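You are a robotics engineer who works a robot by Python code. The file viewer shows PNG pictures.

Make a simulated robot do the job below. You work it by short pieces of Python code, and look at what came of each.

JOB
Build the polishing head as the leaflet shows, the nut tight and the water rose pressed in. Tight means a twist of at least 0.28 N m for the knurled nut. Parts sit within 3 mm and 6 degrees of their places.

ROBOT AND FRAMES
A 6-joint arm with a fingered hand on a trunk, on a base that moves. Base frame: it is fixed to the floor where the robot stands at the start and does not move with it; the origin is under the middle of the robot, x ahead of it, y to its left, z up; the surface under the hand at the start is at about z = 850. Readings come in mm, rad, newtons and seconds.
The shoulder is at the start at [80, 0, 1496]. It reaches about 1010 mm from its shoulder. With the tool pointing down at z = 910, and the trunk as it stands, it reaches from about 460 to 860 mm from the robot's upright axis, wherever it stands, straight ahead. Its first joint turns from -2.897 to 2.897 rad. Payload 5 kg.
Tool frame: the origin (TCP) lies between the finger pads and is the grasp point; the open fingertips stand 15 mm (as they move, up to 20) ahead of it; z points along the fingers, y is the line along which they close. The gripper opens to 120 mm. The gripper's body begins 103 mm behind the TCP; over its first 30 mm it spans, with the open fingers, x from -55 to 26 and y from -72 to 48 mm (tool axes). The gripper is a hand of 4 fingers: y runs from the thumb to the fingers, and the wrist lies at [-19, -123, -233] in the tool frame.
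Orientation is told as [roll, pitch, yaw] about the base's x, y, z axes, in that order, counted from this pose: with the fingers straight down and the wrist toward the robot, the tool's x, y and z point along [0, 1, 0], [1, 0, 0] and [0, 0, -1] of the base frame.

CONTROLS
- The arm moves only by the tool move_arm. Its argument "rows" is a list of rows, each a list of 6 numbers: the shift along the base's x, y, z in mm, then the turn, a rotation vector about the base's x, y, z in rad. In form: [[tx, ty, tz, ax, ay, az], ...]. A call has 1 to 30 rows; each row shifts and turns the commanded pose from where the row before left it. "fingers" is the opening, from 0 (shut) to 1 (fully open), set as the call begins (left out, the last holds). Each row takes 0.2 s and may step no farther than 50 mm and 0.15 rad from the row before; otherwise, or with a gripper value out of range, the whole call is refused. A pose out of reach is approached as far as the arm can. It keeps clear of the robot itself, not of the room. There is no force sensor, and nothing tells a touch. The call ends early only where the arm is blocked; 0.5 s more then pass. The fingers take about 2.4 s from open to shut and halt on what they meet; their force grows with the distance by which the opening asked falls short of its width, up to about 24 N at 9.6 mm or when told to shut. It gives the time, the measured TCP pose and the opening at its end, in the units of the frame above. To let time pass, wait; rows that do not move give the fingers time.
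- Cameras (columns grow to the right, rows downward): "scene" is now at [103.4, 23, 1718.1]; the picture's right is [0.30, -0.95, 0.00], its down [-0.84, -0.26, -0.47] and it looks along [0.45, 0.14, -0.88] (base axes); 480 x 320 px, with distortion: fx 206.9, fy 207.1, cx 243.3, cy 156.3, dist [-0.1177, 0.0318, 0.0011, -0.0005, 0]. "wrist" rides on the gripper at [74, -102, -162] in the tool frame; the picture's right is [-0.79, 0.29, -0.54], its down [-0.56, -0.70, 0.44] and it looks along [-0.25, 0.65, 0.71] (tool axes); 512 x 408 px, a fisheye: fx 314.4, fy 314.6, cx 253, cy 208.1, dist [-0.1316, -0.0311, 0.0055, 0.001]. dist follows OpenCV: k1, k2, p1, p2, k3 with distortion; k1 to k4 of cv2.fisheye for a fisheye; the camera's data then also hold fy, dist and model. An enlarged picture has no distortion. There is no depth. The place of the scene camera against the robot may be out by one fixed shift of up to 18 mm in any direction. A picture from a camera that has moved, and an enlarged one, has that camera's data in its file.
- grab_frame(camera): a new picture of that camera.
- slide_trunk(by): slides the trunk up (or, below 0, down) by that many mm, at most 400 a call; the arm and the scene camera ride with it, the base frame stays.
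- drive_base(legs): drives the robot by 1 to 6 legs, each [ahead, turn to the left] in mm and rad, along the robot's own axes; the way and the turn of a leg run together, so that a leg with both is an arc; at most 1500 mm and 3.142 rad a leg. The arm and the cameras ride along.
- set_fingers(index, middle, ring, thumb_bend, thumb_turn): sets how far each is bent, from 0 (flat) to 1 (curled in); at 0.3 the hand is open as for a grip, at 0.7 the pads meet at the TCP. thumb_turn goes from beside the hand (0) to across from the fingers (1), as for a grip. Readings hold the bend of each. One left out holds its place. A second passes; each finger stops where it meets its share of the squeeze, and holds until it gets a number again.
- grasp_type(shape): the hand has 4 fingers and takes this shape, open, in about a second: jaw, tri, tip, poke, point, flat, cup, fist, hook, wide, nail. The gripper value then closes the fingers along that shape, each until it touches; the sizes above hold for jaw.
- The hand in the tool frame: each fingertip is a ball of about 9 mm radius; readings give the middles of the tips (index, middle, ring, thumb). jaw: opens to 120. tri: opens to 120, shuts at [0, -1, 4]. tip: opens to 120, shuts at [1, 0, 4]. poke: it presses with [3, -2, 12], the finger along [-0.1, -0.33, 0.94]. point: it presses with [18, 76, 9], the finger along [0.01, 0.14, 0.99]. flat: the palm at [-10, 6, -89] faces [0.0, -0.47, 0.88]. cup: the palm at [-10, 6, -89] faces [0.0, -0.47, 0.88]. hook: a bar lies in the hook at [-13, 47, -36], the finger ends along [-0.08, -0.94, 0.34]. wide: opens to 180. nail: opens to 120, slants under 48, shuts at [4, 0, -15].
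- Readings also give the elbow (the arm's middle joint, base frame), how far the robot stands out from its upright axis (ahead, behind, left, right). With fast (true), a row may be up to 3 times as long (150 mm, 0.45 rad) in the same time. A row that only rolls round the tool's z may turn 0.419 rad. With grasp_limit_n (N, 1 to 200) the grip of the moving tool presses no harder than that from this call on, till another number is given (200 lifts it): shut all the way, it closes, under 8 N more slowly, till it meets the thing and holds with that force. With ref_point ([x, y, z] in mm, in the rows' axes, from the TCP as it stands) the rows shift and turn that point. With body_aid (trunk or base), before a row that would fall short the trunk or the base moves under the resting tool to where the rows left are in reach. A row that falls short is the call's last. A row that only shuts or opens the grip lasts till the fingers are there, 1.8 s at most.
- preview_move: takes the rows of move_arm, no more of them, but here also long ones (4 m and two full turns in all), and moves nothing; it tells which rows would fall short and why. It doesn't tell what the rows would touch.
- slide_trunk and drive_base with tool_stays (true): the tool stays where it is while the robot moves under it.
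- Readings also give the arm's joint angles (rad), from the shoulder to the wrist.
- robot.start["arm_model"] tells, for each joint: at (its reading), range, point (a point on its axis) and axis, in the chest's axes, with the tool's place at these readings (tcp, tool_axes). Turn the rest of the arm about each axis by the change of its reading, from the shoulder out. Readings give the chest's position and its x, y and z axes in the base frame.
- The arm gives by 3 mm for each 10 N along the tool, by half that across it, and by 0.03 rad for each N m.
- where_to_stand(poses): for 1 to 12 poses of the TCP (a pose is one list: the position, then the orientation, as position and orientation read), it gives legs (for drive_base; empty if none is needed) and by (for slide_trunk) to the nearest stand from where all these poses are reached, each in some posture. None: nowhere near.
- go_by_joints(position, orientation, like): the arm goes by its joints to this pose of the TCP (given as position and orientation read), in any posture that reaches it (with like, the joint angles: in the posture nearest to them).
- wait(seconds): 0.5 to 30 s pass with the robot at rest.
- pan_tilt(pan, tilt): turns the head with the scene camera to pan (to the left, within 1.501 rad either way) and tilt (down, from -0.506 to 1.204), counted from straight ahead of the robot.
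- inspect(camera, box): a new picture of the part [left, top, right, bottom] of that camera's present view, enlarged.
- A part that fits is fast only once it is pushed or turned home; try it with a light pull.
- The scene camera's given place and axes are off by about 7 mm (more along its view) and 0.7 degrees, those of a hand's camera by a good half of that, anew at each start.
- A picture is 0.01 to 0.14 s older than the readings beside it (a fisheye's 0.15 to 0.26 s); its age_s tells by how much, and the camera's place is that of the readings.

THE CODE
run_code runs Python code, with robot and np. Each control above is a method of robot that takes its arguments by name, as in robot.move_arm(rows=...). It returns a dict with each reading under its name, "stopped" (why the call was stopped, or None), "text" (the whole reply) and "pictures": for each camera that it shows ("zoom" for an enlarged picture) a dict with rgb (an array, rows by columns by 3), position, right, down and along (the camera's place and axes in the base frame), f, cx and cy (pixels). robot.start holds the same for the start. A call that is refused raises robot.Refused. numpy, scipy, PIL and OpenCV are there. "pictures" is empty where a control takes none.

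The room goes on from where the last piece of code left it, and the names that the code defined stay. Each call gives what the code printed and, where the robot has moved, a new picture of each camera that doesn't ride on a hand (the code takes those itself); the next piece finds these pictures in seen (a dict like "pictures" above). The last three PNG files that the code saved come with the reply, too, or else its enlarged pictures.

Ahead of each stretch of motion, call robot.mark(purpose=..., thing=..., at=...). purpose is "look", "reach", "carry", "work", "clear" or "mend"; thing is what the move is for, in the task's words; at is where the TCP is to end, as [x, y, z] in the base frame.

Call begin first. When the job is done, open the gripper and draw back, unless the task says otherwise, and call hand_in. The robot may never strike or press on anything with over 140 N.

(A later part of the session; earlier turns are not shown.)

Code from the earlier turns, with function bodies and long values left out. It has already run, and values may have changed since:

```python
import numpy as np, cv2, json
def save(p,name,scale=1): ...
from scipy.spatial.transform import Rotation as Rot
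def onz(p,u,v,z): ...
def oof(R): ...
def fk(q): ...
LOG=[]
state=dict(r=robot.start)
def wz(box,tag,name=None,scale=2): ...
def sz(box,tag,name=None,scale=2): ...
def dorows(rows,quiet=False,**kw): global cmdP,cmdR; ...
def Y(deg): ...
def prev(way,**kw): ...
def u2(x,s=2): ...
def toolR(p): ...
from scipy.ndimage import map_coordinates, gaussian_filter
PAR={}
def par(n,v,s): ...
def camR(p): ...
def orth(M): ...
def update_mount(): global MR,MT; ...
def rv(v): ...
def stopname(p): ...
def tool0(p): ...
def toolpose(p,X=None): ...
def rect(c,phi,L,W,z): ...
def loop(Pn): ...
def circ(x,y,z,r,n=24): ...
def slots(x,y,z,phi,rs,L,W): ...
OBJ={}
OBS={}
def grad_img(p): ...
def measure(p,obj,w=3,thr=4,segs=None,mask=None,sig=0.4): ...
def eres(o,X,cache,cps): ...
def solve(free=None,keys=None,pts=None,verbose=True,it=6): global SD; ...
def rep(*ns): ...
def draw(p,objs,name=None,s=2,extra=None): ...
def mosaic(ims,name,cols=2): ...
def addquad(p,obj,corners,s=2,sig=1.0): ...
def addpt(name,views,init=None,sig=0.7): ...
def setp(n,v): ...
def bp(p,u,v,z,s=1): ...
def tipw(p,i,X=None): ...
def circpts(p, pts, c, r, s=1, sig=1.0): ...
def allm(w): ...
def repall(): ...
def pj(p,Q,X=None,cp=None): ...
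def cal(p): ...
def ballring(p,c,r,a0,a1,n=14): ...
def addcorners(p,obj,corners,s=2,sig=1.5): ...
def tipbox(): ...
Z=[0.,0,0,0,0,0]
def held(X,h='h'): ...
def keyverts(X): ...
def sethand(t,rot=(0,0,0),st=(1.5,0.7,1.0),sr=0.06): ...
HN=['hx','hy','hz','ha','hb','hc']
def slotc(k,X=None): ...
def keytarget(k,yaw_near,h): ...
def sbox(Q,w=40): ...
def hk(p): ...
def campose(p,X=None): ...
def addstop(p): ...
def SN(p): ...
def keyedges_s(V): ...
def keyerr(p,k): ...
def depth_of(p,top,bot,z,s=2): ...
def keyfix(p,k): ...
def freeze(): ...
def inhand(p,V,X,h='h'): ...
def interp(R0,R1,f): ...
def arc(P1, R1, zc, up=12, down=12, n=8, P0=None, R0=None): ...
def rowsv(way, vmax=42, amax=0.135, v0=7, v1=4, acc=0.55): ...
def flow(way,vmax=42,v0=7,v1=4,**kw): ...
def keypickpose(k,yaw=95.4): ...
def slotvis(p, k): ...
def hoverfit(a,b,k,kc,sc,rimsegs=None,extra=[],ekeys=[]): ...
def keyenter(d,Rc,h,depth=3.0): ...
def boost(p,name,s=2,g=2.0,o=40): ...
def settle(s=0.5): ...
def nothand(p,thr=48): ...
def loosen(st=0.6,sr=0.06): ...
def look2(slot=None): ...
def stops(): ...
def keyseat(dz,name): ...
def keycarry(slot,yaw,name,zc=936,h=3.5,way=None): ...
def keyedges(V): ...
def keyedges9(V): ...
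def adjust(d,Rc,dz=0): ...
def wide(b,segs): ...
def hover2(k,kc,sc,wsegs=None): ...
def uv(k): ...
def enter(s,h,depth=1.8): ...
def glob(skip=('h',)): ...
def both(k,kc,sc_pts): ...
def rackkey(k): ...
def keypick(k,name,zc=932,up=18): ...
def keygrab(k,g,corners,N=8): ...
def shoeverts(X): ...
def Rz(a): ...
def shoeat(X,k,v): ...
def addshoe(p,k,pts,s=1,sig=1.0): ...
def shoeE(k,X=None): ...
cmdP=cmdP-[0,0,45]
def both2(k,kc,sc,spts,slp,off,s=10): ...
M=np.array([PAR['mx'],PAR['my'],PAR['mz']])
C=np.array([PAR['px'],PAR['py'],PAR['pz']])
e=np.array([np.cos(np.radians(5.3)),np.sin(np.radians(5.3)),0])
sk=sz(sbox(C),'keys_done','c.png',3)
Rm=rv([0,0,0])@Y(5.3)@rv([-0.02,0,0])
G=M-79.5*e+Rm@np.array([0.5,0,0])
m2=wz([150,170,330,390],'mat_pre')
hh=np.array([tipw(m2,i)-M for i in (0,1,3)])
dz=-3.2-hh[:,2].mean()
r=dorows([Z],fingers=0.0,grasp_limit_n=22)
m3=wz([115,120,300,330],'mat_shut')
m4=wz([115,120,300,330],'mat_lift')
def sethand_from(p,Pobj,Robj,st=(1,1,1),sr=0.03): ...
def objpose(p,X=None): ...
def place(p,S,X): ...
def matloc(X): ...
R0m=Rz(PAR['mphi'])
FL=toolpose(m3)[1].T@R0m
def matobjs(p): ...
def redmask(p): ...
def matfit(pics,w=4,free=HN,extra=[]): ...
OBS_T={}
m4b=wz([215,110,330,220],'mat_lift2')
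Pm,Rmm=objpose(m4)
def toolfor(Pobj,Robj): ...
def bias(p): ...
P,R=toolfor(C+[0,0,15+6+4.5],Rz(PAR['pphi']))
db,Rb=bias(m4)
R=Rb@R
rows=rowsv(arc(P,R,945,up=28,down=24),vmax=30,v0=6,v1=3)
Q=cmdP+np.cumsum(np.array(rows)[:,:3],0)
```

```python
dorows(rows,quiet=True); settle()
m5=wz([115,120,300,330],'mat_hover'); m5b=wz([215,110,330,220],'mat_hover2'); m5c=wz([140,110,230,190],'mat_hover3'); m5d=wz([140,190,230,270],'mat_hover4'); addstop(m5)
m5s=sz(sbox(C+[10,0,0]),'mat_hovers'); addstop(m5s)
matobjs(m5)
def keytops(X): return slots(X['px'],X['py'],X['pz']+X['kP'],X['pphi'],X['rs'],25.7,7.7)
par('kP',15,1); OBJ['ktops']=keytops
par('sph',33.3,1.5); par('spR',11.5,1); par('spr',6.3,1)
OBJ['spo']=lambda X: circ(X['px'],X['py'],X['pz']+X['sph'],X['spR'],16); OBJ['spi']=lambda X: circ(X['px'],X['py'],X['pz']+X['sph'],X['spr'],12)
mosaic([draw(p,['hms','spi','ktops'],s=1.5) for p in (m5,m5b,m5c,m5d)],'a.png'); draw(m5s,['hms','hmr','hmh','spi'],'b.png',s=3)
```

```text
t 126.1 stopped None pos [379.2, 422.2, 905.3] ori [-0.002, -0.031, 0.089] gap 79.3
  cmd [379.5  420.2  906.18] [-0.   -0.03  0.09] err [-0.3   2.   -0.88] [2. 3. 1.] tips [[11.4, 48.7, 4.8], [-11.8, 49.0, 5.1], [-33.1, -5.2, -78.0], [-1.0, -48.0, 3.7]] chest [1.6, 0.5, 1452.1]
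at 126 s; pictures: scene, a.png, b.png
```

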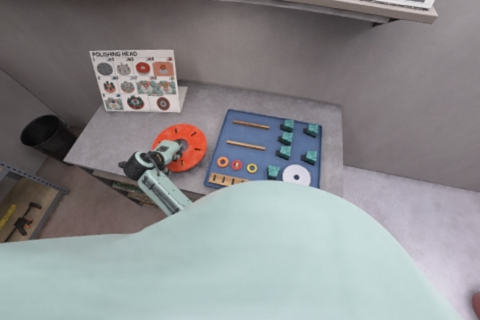

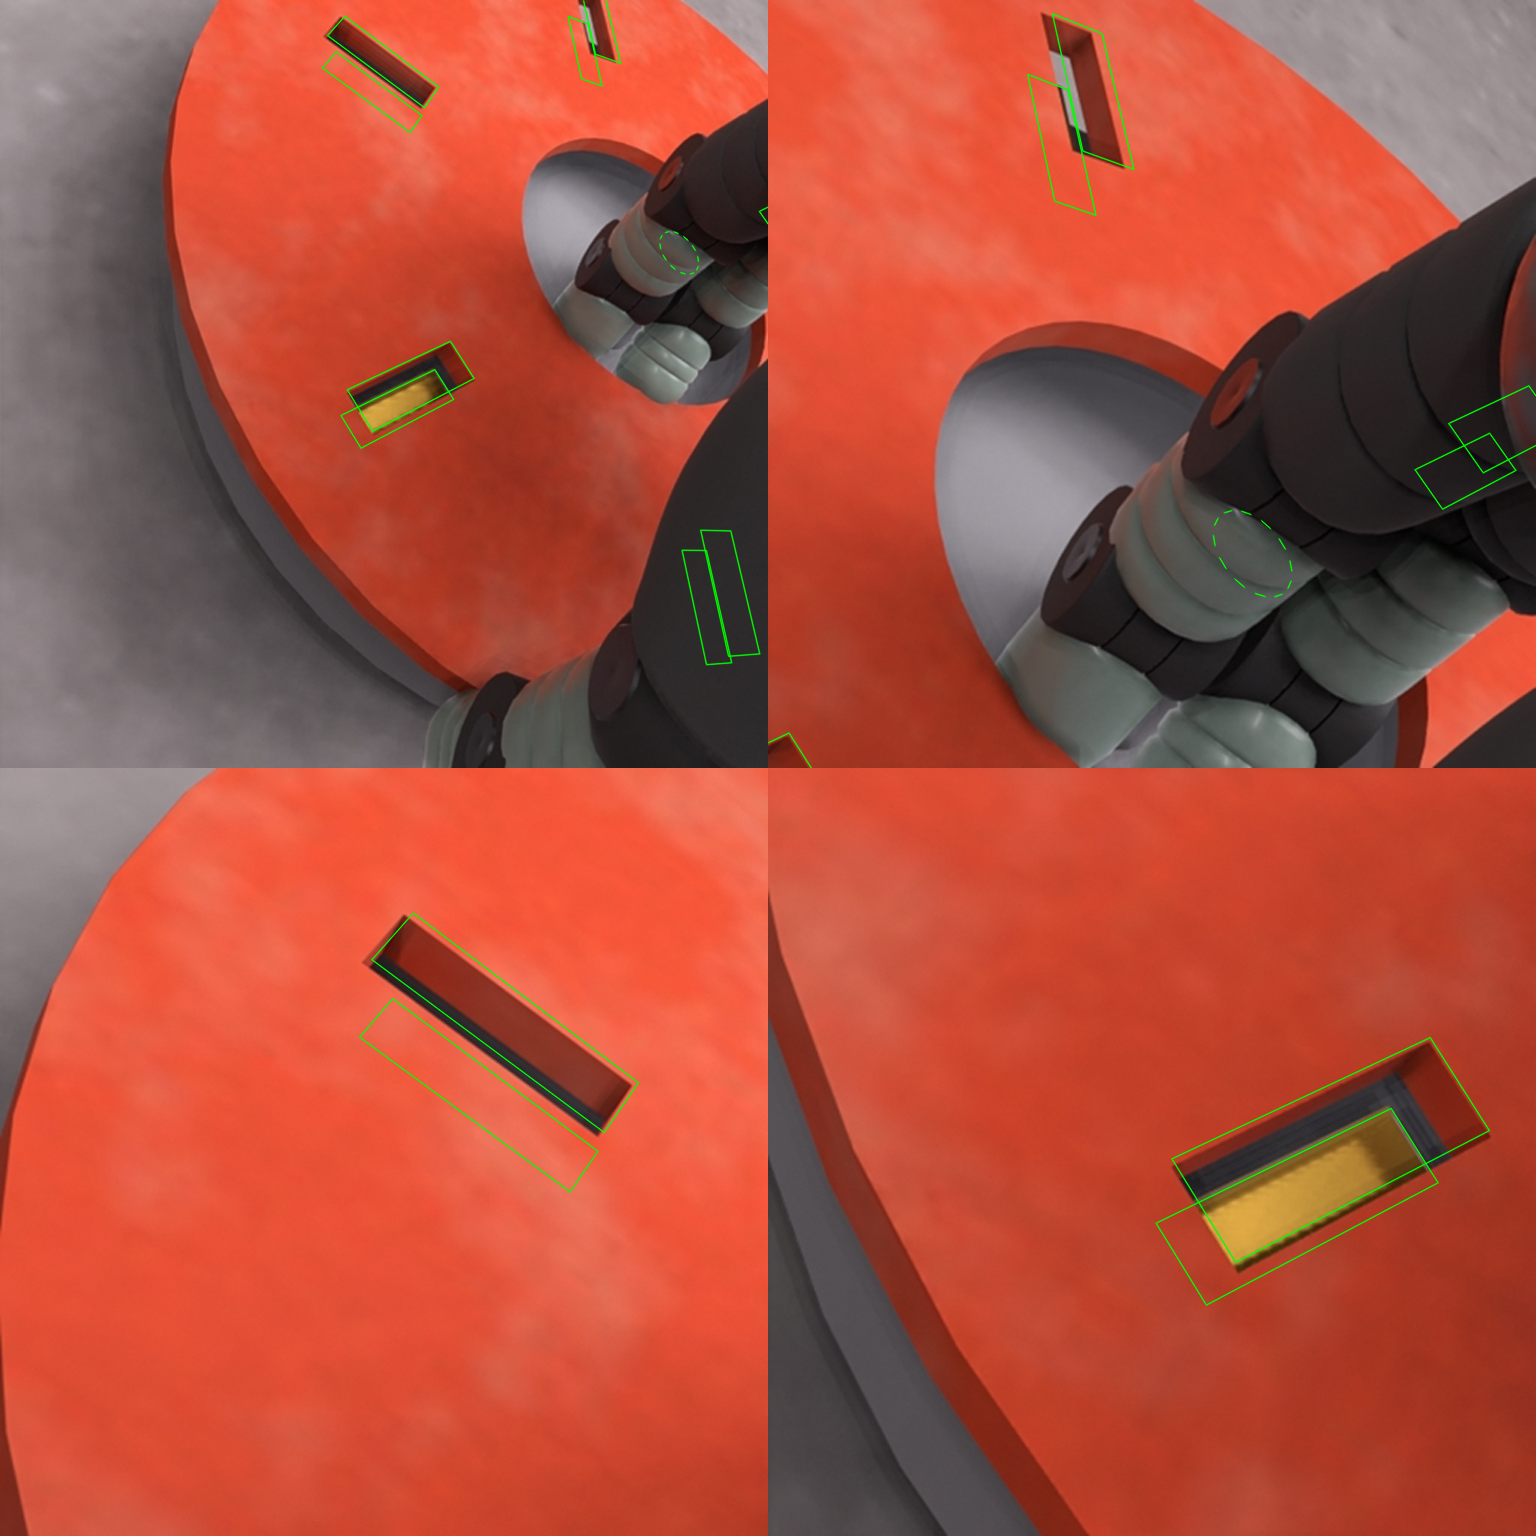

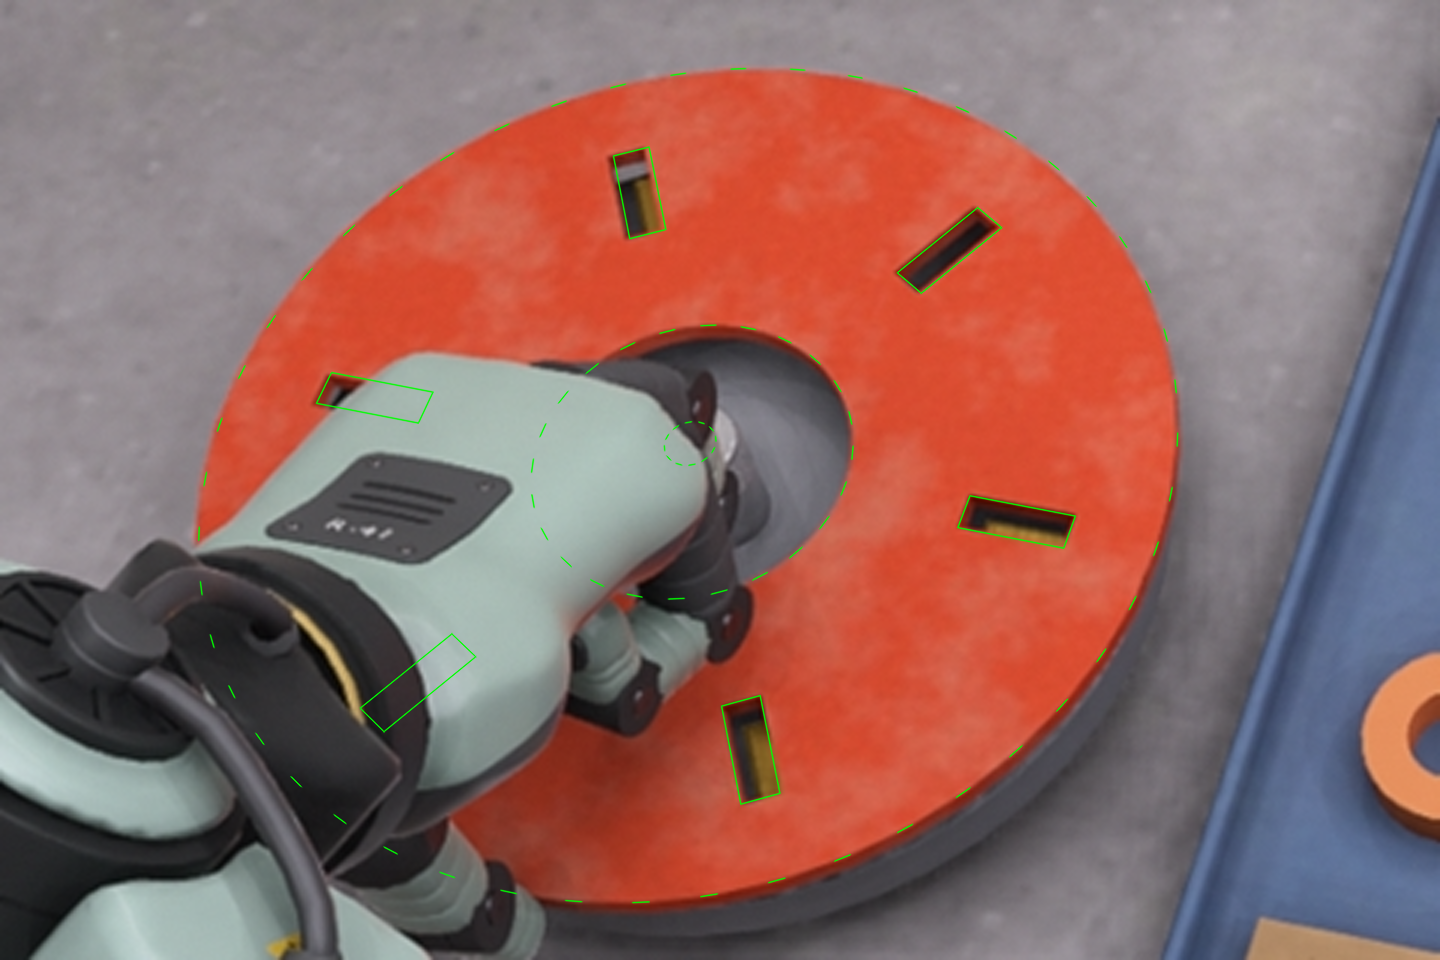

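```python
par('pt',26,4)
OBJ['pbot']=lambda X: circ(X['px'],X['py'],X['pz']-X['pt'],X['pR'],36)
addstop(sk); measure(sk,'prim',3); measure(sk,'oout',4); measure(sk,'spi',4); measure(sk,'spo',3,segs=[0,1,2,3,4,5,14,15])
solve(SN(sk)+['sph','spr','spR'],[(sk['i'],o) for o in ('prim','oout','spi','spo')],[]); rep('sph','spr','spR',*SN(sk))
print('plate thickness',depth_of(sk,(700,886),(706,910),PAR['pz'],s=3))
for k in range(6):
    par('K%du'%k,0,0.6); par('K%dv'%k,0,0.6)
def keytops(X):
    out=[]
    for k in range(6):
        a=X['pphi']+k*np.pi/3; u=np.array([np.cos(a),np.sin(a)]); v=np.array([-u[1],u[0]])
        out.append(loop(rect(np.array([X['px'],X['py']])+(X['rs']+X['K%du'%k])*u+X['K%dv'%k]*v,a,25.8,7.8,X['pz']+X['kP'])))
    return np.concatenate(out)
OBJ['ktops']=keytops
def farsegs(p,obj):
    S=OBJ[obj](PAR); o=campose(p)[0]; out=[]
    for k in range(len(S)):
        c=S[k//4*4:k//4*4+4,0].mean(0); m=S[k].mean(0); n=(m-c)/np.linalg.norm(m-c); dv=(m-o)/np.linalg.norm(m-o)
        if n@dv>0.02: out.append(k)
    return out
measure(sk,'ktops',2.5,segs=farsegs(sk,'ktops'))
KK=['K%d%s'%(k,c) for k in range(6) for c in 'uv']
solve(KK+['kP'],[(sk['i'],'ktops')],[]); rep('kP',*KK)
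draw(sk,['ktops','prim','spi','spo','pbot','oout'],'a.png',s=3)
```

```text
keys_done/prim:28,0.13 keys_done/oout:6,0.09 keys_done/spi:12,0.07 keys_done/spo:8,0.04
sph=34.31(0.24)  spr=6.34(0.09)  spR=11.27(0.14)  cs109.8x=-0.10(0.36)  cs109.8y=0.10(0.34)  cs109.8z=-0.03(0.26)  cs109.8a=-0.0000(0.0003)  cs109.8b=0.0000(0.0003)  cs109.8c=-0.0002(0.0007)
plate thickness 11.628234426385916
keys_done/ktops:29,0.10
kP=15.30(0.37)  K0u=0.44(0.43)  K0v=-0.48(0.25)  K1u=0.50(0.38)  K1v=0.00(0.26)  K2u=-0.18(0.30)  K2v=-0.32(0.30)  K3u=0.21(0.37)  K3v=1.33(0.18)  K4u=0.73(0.42)  K4v=-0.57(0.26)  K5u=-0.02(0.34)  K5v=0.32(0.30)
at 126 s; pictures: a.png
```

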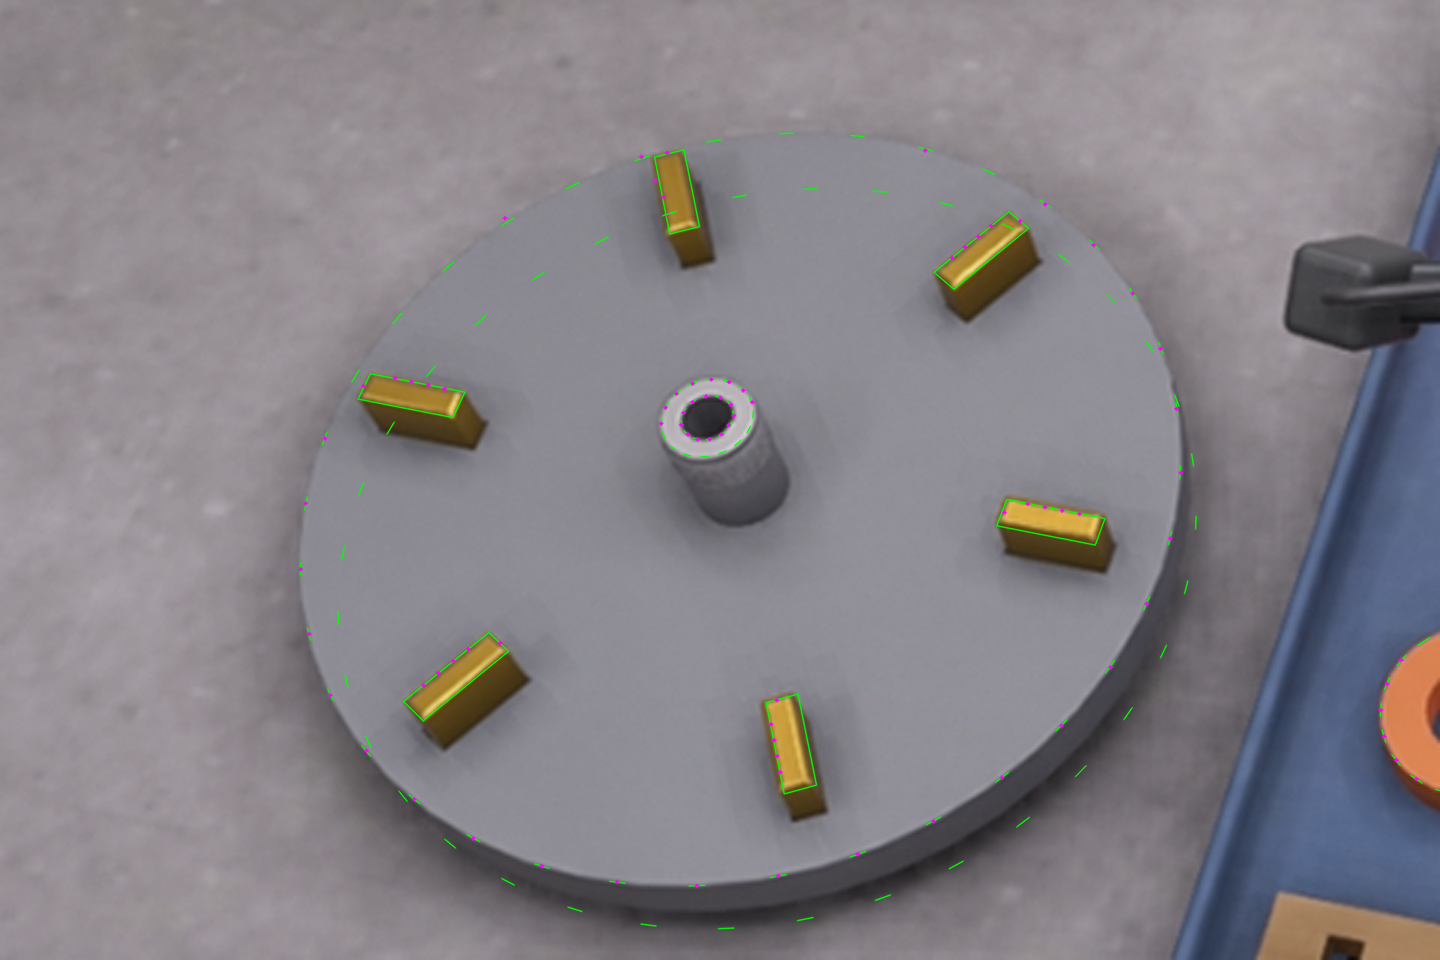

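```python
setp('pt',15.3); measure(sk,'pbot',3,segs=range(17,28),thr=2); solve(['pt'],[(sk['i'],'pbot')],[]); rep('pt')
for k in KK: PAR[k]=0.
def sreg(p,ref,mask_fn=None,w=2):
    # tie the scene picture's pose to a reference picture by features of the still background
    a=cv2.cvtColor(ref['rgb'],cv2.COLOR_RGB2GRAY); b=cv2.cvtColor(p['rgb'],cv2.COLOR_RGB2GRAY); addstop(p)
    pts=[]; H,W=a.shape; cr=cal(ref)
    for y in range(24,H-24,32):
        for x in range(24,W-24,32):
            Q=onz(cr,x,y,854.)
            if np.linalg.norm(Q[:2]-C[:2])<165 and Q[1]>285: continue
            q=pj(p,Q)[0]
            if not(26<q[0]<W-26 and 26<q[1]<H-26): continue
            A=cv2.getRectSubPix(a,(33,33),(float(x),float(y)),patchType=cv2.CV_32F); B=cv2.getRectSubPix(b,(41,41),(float(q[0]),float(q[1])),patchType=cv2.CV_32F)
            A=gaussian_filter(A,0.8); B=gaussian_filter(B,0.8)
            gy,gx=np.gradient(A); ev=np.linalg.eigvalsh(np.array([[np.mean(gx*gx),np.mean(gx*gy)],[np.mean(gx*gy),np.mean(gy*gy)]]))
            if ev[0]<0.15: continue
            m=cv2.matchTemplate(B,A,cv2.TM_CCOEFF_NORMED); j,i=np.unravel_index(m.argmax(),m.shape)
            if m.max()<0.93 or not(0<i<8 and 0<j<8): continue
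            sx=0.5*(m[j,i-1]-m[j,i+1])/(m[j,i-1]-2*m[j,i]+m[j,i+1]); sy=0.5*(m[j-1,i]-m[j+1,i])/(m[j-1,i]-2*m[j,i]+m[j+1,i])
            pts.append((p,lambda X,Q=Q:Q,q+[i-4+sx,j-4+sy],0.3))
    return pts
rg=sreg(m5s,sk); print(len(rg))
measure(m5s,'pbot',3,segs=range(19,27),thr=2); measure(m5s,'oout',3)
solve(SN(m5s),[(m5s['i'],'pbot'),(m5s['i'],'oout')],rg); rep(*SN(m5s))
loosen(1.0,0.02)
matfit([m5,m5b,m5c,m5d],w=5)
measure(m5,'prim',4,segs=range(13,17),thr=2)
measure(m5d,'ktops',4,segs=[9,10,8,11],mask=(m5d['rgb'][...,1]>40)&(np.abs(np.arange(512)-360)[None]<70)&(np.abs(np.arange(512)-255)[:,None]<30))
def scenemat(p):
    im=p['rgb'].astype(int); hand=((im[...,1]>im[...,0]-5)&(im[...,1]>im[...,2])&(im[...,1]>120))|(im.max(2)<70)
    hand=cv2.dilate(cv2.morphologyEx(hand.astype(np.uint8),cv2.MORPH_OPEN,np.ones((9,9),np.uint8)),np.ones((11,11),np.uint8))>0
    return ~hand
for it in range(2):
    ks=[]
    for k in 'srh': measure(m5s,'hm'+k,2.5,thr=5,mask=scenemat(m5s),segs=list(range(0,4))+list(range(12,24)) if k=='s' else (list(range(0,10))+list(range(34,48)) if k=='r' else [0,1,2,19,20,21,22,23]),sig=0.25); ks.append((m5s['i'],'hm'+k))
    for k in list(OBS_T):
        if LOG[k[0]]['t']==m5['t'] and LOG[k[0]]['cam']=='wrist': OBS[k]=OBS_T[k]; ks.append(k)
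    solve(HN+SN(m5),ks+[(m5['i'],'prim'),(m5d['i'],'ktops')],[],verbose=it==1)
for k in ks: OBS_T[k]=OBS.pop(k)
rep(*HN); rep(*SN(m5))
def materr(p):
    Pm,Rmm=objpose(p); w=Rot.from_matrix(Rmm@Rz(PAR['pphi']).T).as_rotvec()
    print('mat-plate',Pm-C,'turn',np.round(w*1000,1)); return Pm,w
Pm,w=materr(m5)
mosaic([draw(p,['hms','prim','ktops'],s=1.5) for p in (m5,m5d)],'a.png'); draw(m5s,['hms','hmr','hmh','pbot','ktops'],'b.png',s=3)
```

```text
keys_done/pbot:9,0.05
pt=14.86(0.24)
8
mat_hovers/pbot:8,0.17 mat_hovers/oout:7,0.09
pts [[-0.1, -0.0], [-0.1, 0.0], [-0.1, 0.1], [-0.1, 0.3], [0.2, 0.0], [-0.1, -0.1], [-0.3, 0.1], [0.5, 0.4]]
cs126.1x=0.25(0.31)  cs126.1y=-0.38(0.28)  cs126.1z=0.08(0.25)  cs126.1a=0.0001(0.0003)  cs126.1b=-0.0000(0.0003)  cs126.1c=0.0004(0.0004)
mat_hover/hms:37,0.10 mat_hover/hmr:17,0.14 mat_hover/hmh:13,0.26 mat_hover2/hms:17,0.16 mat_hover2/hmr:6,0.34 mat_hover2/hmh:27,0.53 mat_hover3/hms:16,0.55 mat_hover3/hmr:10,0.15 mat_hover4/hms:14,0.72 mat_hover4/hmr:14,0.19
mat_hovers/hms:37,0.12 mat_hovers/hmr:24,0.11 mat_hovers/hmh:7,0.11 mat_hover/hms:37,0.12 mat_hover/hmr:17,0.15 mat_hover/hmh:13,0.24 mat_hover2/hms:17,0.16 mat_hover2/hmr:6,0.36 mat_hover2/hmh:27,0.53 mat_hover3/hms:16,0.56 mat_hover3/hmr:10,0.17 mat_hover4/hms:14,0.75 mat_hover4/hmr:14,0.19 mat_hover/prim:2,1.45 mat_hover4/ktops:6,0.18
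hx=-0.68(0.01)  hy=80.29(0.04)  hz=4.17(0.05)  ha=0.0134(0.0003)  hb=0.0090(0.0005)  hc=-0.0137(0.0003)
s126.1x=-0.08(0.08)  s126.1y=-0.32(0.03)  s126.1z=0.34(0.11)  s126.1a=0.0013(0.0009)  s126.1b=-0.0022(0.0008)  s126.1c=0.0013(0.0006)
mat-plate [-0.19  1.96 24.94] turn [ 6.3 -4.1 11.4]
at 126 s; pictures: a.png, b.png
```

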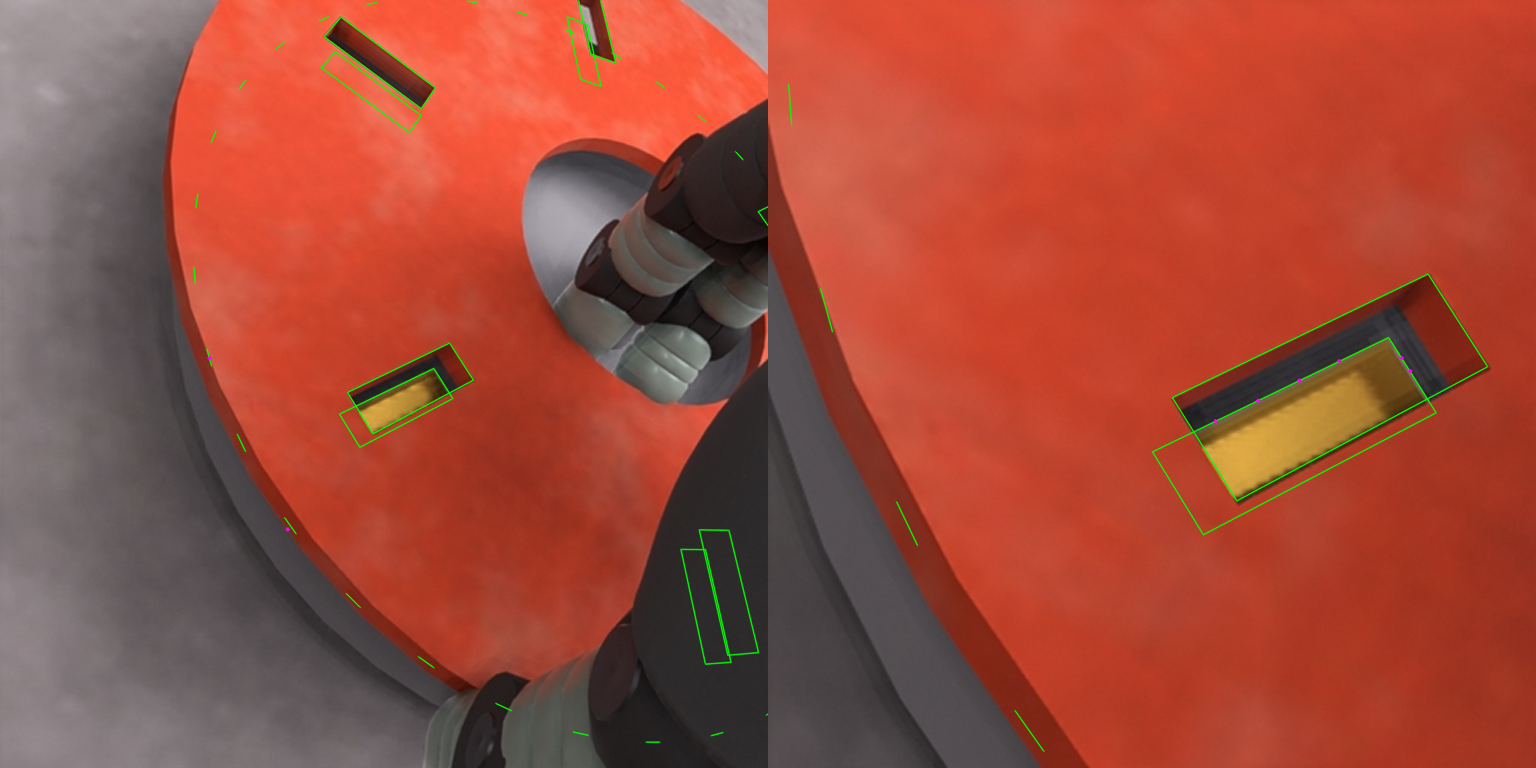

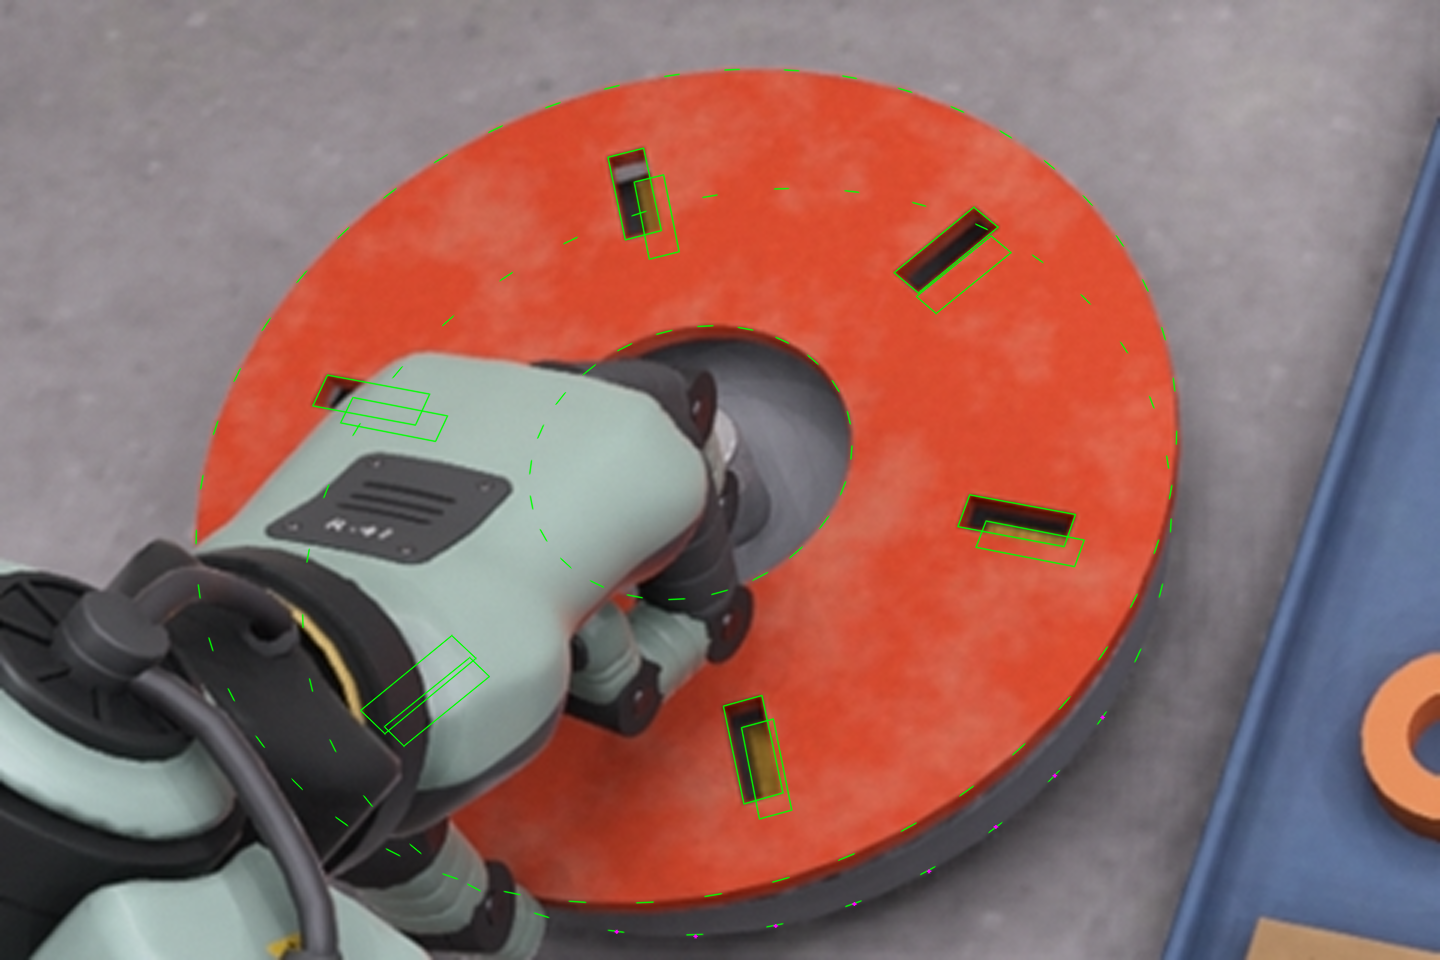

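```python
def objfix(p,Pm,w,target,dz):
    Rc=rv(-w); P,R=toolpose(p)
    return np.r_[(target-Pm)[:2],dz]+(Pm-P)-Rc@(Pm-P),Rc
def matlook():
    global m5,m5b,m5d,m5s
    m5=wz([115,120,300,330],'mat_hover'); m5b=wz([215,110,330,220],'mat_hover2'); m5d=wz([140,190,230,270],'mat_hover4'); addstop(m5)
    m5s=sz(sbox(C+[10,0,0]),'mat_hovers'); addstop(m5s); matobjs(m5)
    rg=sreg(m5s,sk); measure(m5s,'pbot',3,segs=range(19,27),thr=2); measure(m5s,'oout',3)
    solve(SN(m5s),[(m5s['i'],'pbot'),(m5s['i'],'oout')],rg,verbose=False)
    loosen(1.0,0.02); matfit([m5,m5b,m5d],w=5)
    for it in range(2):
        ks=[]
        for k in 'srh': measure(m5s,'hm'+k,3-it,thr=5,mask=scenemat(m5s),segs=list(range(0,4))+list(range(12,24)) if k=='s' else (list(range(0,10))+list(range(34,48)) if k=='r' else [0,1,2,19,20,21,22,23]),sig=0.25); ks.append((m5s['i'],'hm'+k))
        for k in list(OBS_T):
            if LOG[k[0]]['t']==m5['t'] and LOG[k[0]]['cam']=='wrist': OBS[k]=OBS_T[k]; ks.append(k)
        solve(HN+SN(m5),ks,[],verbose=False)
    for k in ks: OBS_T[k]=OBS.pop(k)
    rep(*HN); rep(*SN(m5))
    draw(m5d,['ktops'],'a.png'); save(m5s,'b.png',3)
    return materr(m5)
d,Rc=objfix(m5,Pm,w,C,-2.5); print(d)
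adjust(d,Rc,0)
Pm,w=matlook()
```

```text
[ 0.13 -1.03 -2.13]
t 127.0 stopped None pos [379.0, 420.8, 903.8] ori [-0.01, -0.025, 0.078] gap 79.3
  cmd [379.62 419.17 904.05] [-0.01 -0.03  0.08] err [-0.62  1.63 -0.25] [-1.  4.  1.] tips [[11.4, 48.7, 4.8], [-11.8, 49.0, 5.1], [-33.1, -5.2, -78.0], [-1.0, -48.0, 3.7]] chest [1.6, 0.4, 1452.1]
mat_hover/hms:37,0.07 mat_hover/hmr:17,0.06 mat_hover/hmh:13,0.24 mat_hover2/hms:17,0.12 mat_hover2/hmr:6,0.17 mat_hover2/hmh:27,0.45 mat_hover4/hms:16,0.56 mat_hover4/hmr:14,0.20
hx=-0.61(0.02)  hy=80.14(0.06)  hz=4.09(0.06)  ha=0.0144(0.0004)  hb=0.0102(0.0007)  hc=-0.0151(0.0003)
s127.0x=0.56(0.17)  s127.0y=-0.60(0.17)  s127.0z=-0.36(0.31)  s127.0a=0.0006(0.0010)  s127.0b=-0.0011(0.0010)  s127.0c=0.0006(0.0007)
mat-plate [-0.09 -0.25 22.88] turn [-1.8  2.4  1.2]
at 127 s; pictures: scene, a.png, b.png
```

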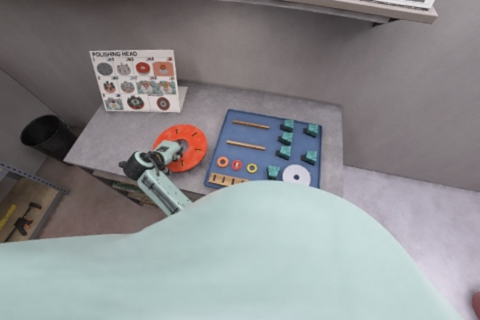

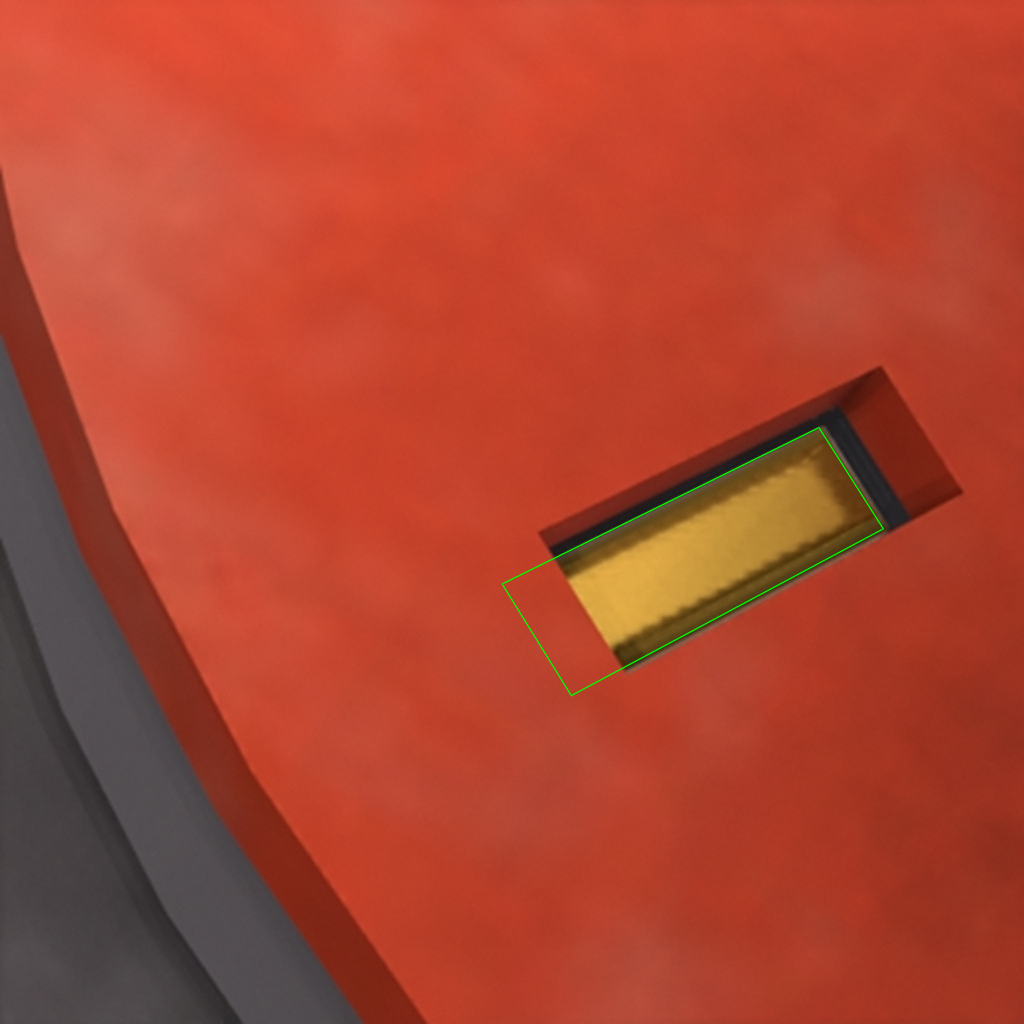

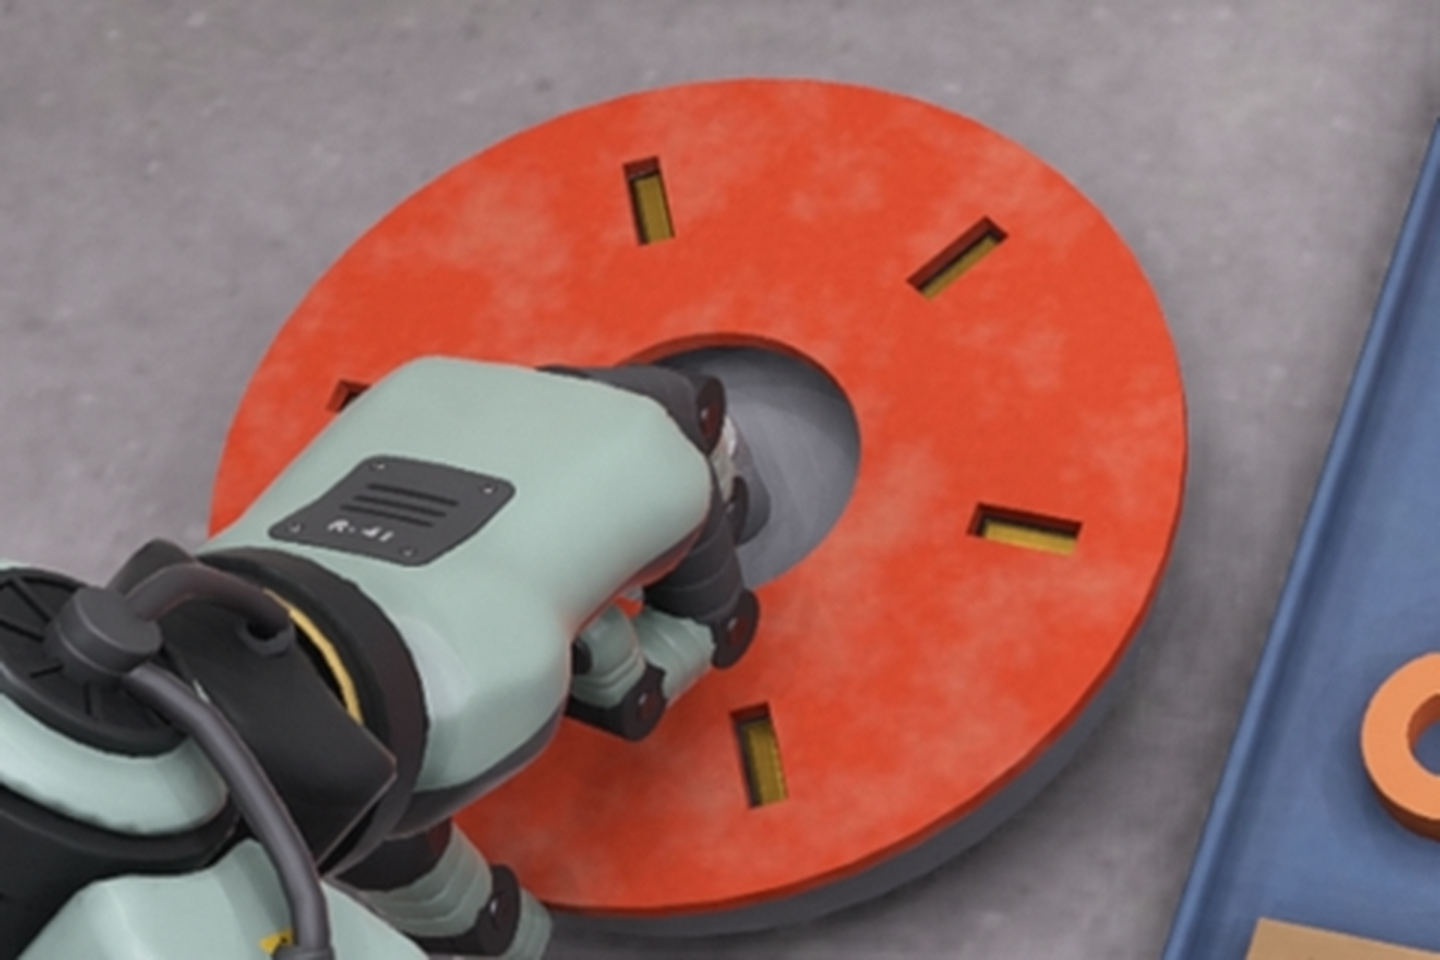

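```python
dorows([[0.05,0.15,-0.8,0,0,0],[0,0,-1.2,0,0,0],[0,0,-1.4,0,0,0],[0,0,-1.6,0,0,0]],quiet=True); settle()
Pm,w=matlook()
```

```text
t 128.6 stopped None pos [379.8, 419.3, 900.2] ori [-0.012, -0.036, 0.079] gap 79.2
  cmd [379.67 419.32 899.05] [-0.01 -0.03  0.08] err [ 0.13 -0.02  1.15] [-2. -7.  2.] tips [[11.4, 48.7, 4.8], [-11.0, 48.7, 4.6], [-33.1, -5.2, -78.0], [0.4, -49.0, 3.3]] chest [-1.3, 0.1, 1451.2]
mat_hover/hms:37,0.15 mat_hover/hmr:16,0.08 mat_hover/hmh:14,0.20 mat_hover2/hms:17,0.14 mat_hover2/hmr:6,0.11 mat_hover2/hmh:27,0.46 mat_hover4/hms:16,0.75 mat_hover4/hmr:14,0.18
hx=-1.12(0.02)  hy=79.86(0.06)  hz=3.39(0.06)  ha=0.0072(0.0004)  hb=0.0137(0.0007)  hc=-0.0047(0.0003)
s128.6x=0.56(0.17)  s128.6y=-0.01(0.17)  s128.6z=0.12(0.31)  s128.6a=0.0003(0.0010)  s128.6b=-0.0011(0.0011)  s128.6c=0.0023(0.0007)
mat-plate [ 0.07 -0.97 21.21] turn [  3.3 -15.1  -7.9]
at 129 s; pictures: scene, a.png, b.png
```

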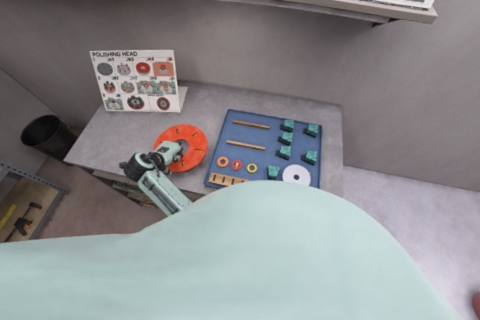

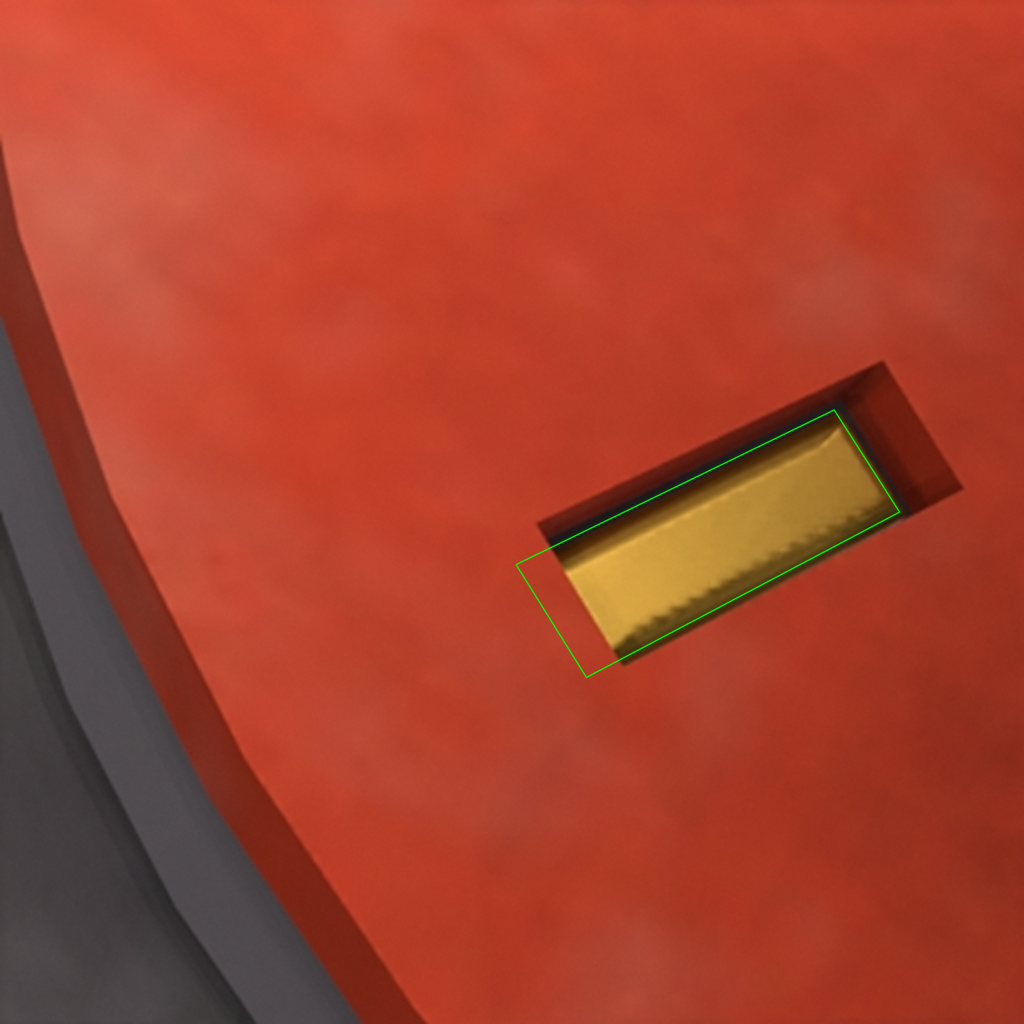

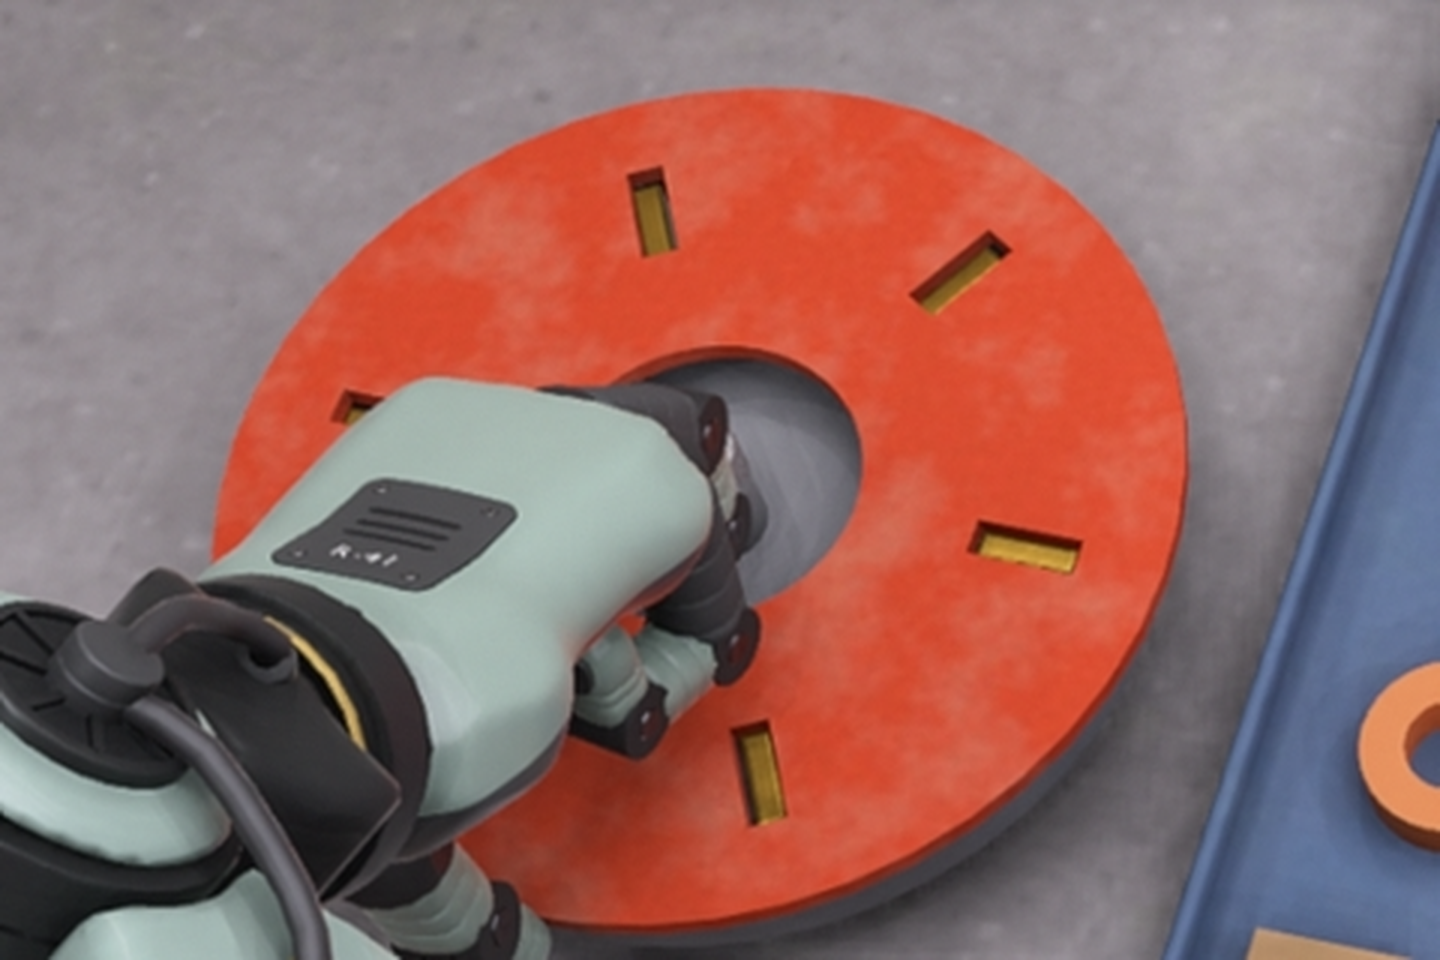

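```python
piv=C+np.array([-70,-6,15.]); Rc=rv([0,0,0.0095]); P,R=toolpose(m5)
d=(piv-P)-Rc@(piv-P)+np.array([-0.1,0.1,0]); print(d)
dorows([[d[0]/2,d[1]/2,0.3,0,0,0.005],[d[0]/2,d[1]/2,0,0,0,0.0045]],quiet=True); settle()
Pm,w=matlook()
```

```text
[-0.1   0.01  0.  ]
t 129.6 stopped None pos [379.5, 420.1, 900.1] ori [-0.01, -0.036, 0.087] gap 79.2
  cmd [379.58 419.32 899.35] [-0.01 -0.03  0.09] err [-0.08  0.78  0.75] [ 0. -7.  0.] tips [[10.8, 50.0, 4.3], [-11.0, 48.7, 4.6], [-33.1, -5.2, -78.0], [0.4, -49.0, 3.3]] chest [-0.1, -0.4, 1451.1]
mat_hover/hms:37,0.12 mat_hover/hmr:16,0.11 mat_hover/hmh:14,0.22 mat_hover2/hms:17,0.10 mat_hover2/hmr:7,0.16 mat_hover2/hmh:27,0.43 mat_hover4/hms:14,0.46 mat_hover4/hmr:14,0.24
hx=-1.27(0.02)  hy=79.94(0.06)  hz=3.66(0.06)  ha=0.0093(0.0004)  hb=0.0063(0.0007)  hc=-0.0041(0.0003)
s129.6x=-0.18(0.17)  s129.6y=0.23(0.17)  s129.6z=-0.11(0.31)  s129.6a=0.0007(0.0010)  s129.6b=-0.0008(0.0011)  s129.6c=0.0010(0.0007)
mat-plate [-0.15 -0.58 20.2 ] turn [ -3.4 -13.   -1.6]
at 130 s; pictures: scene, a.png, b.png
```

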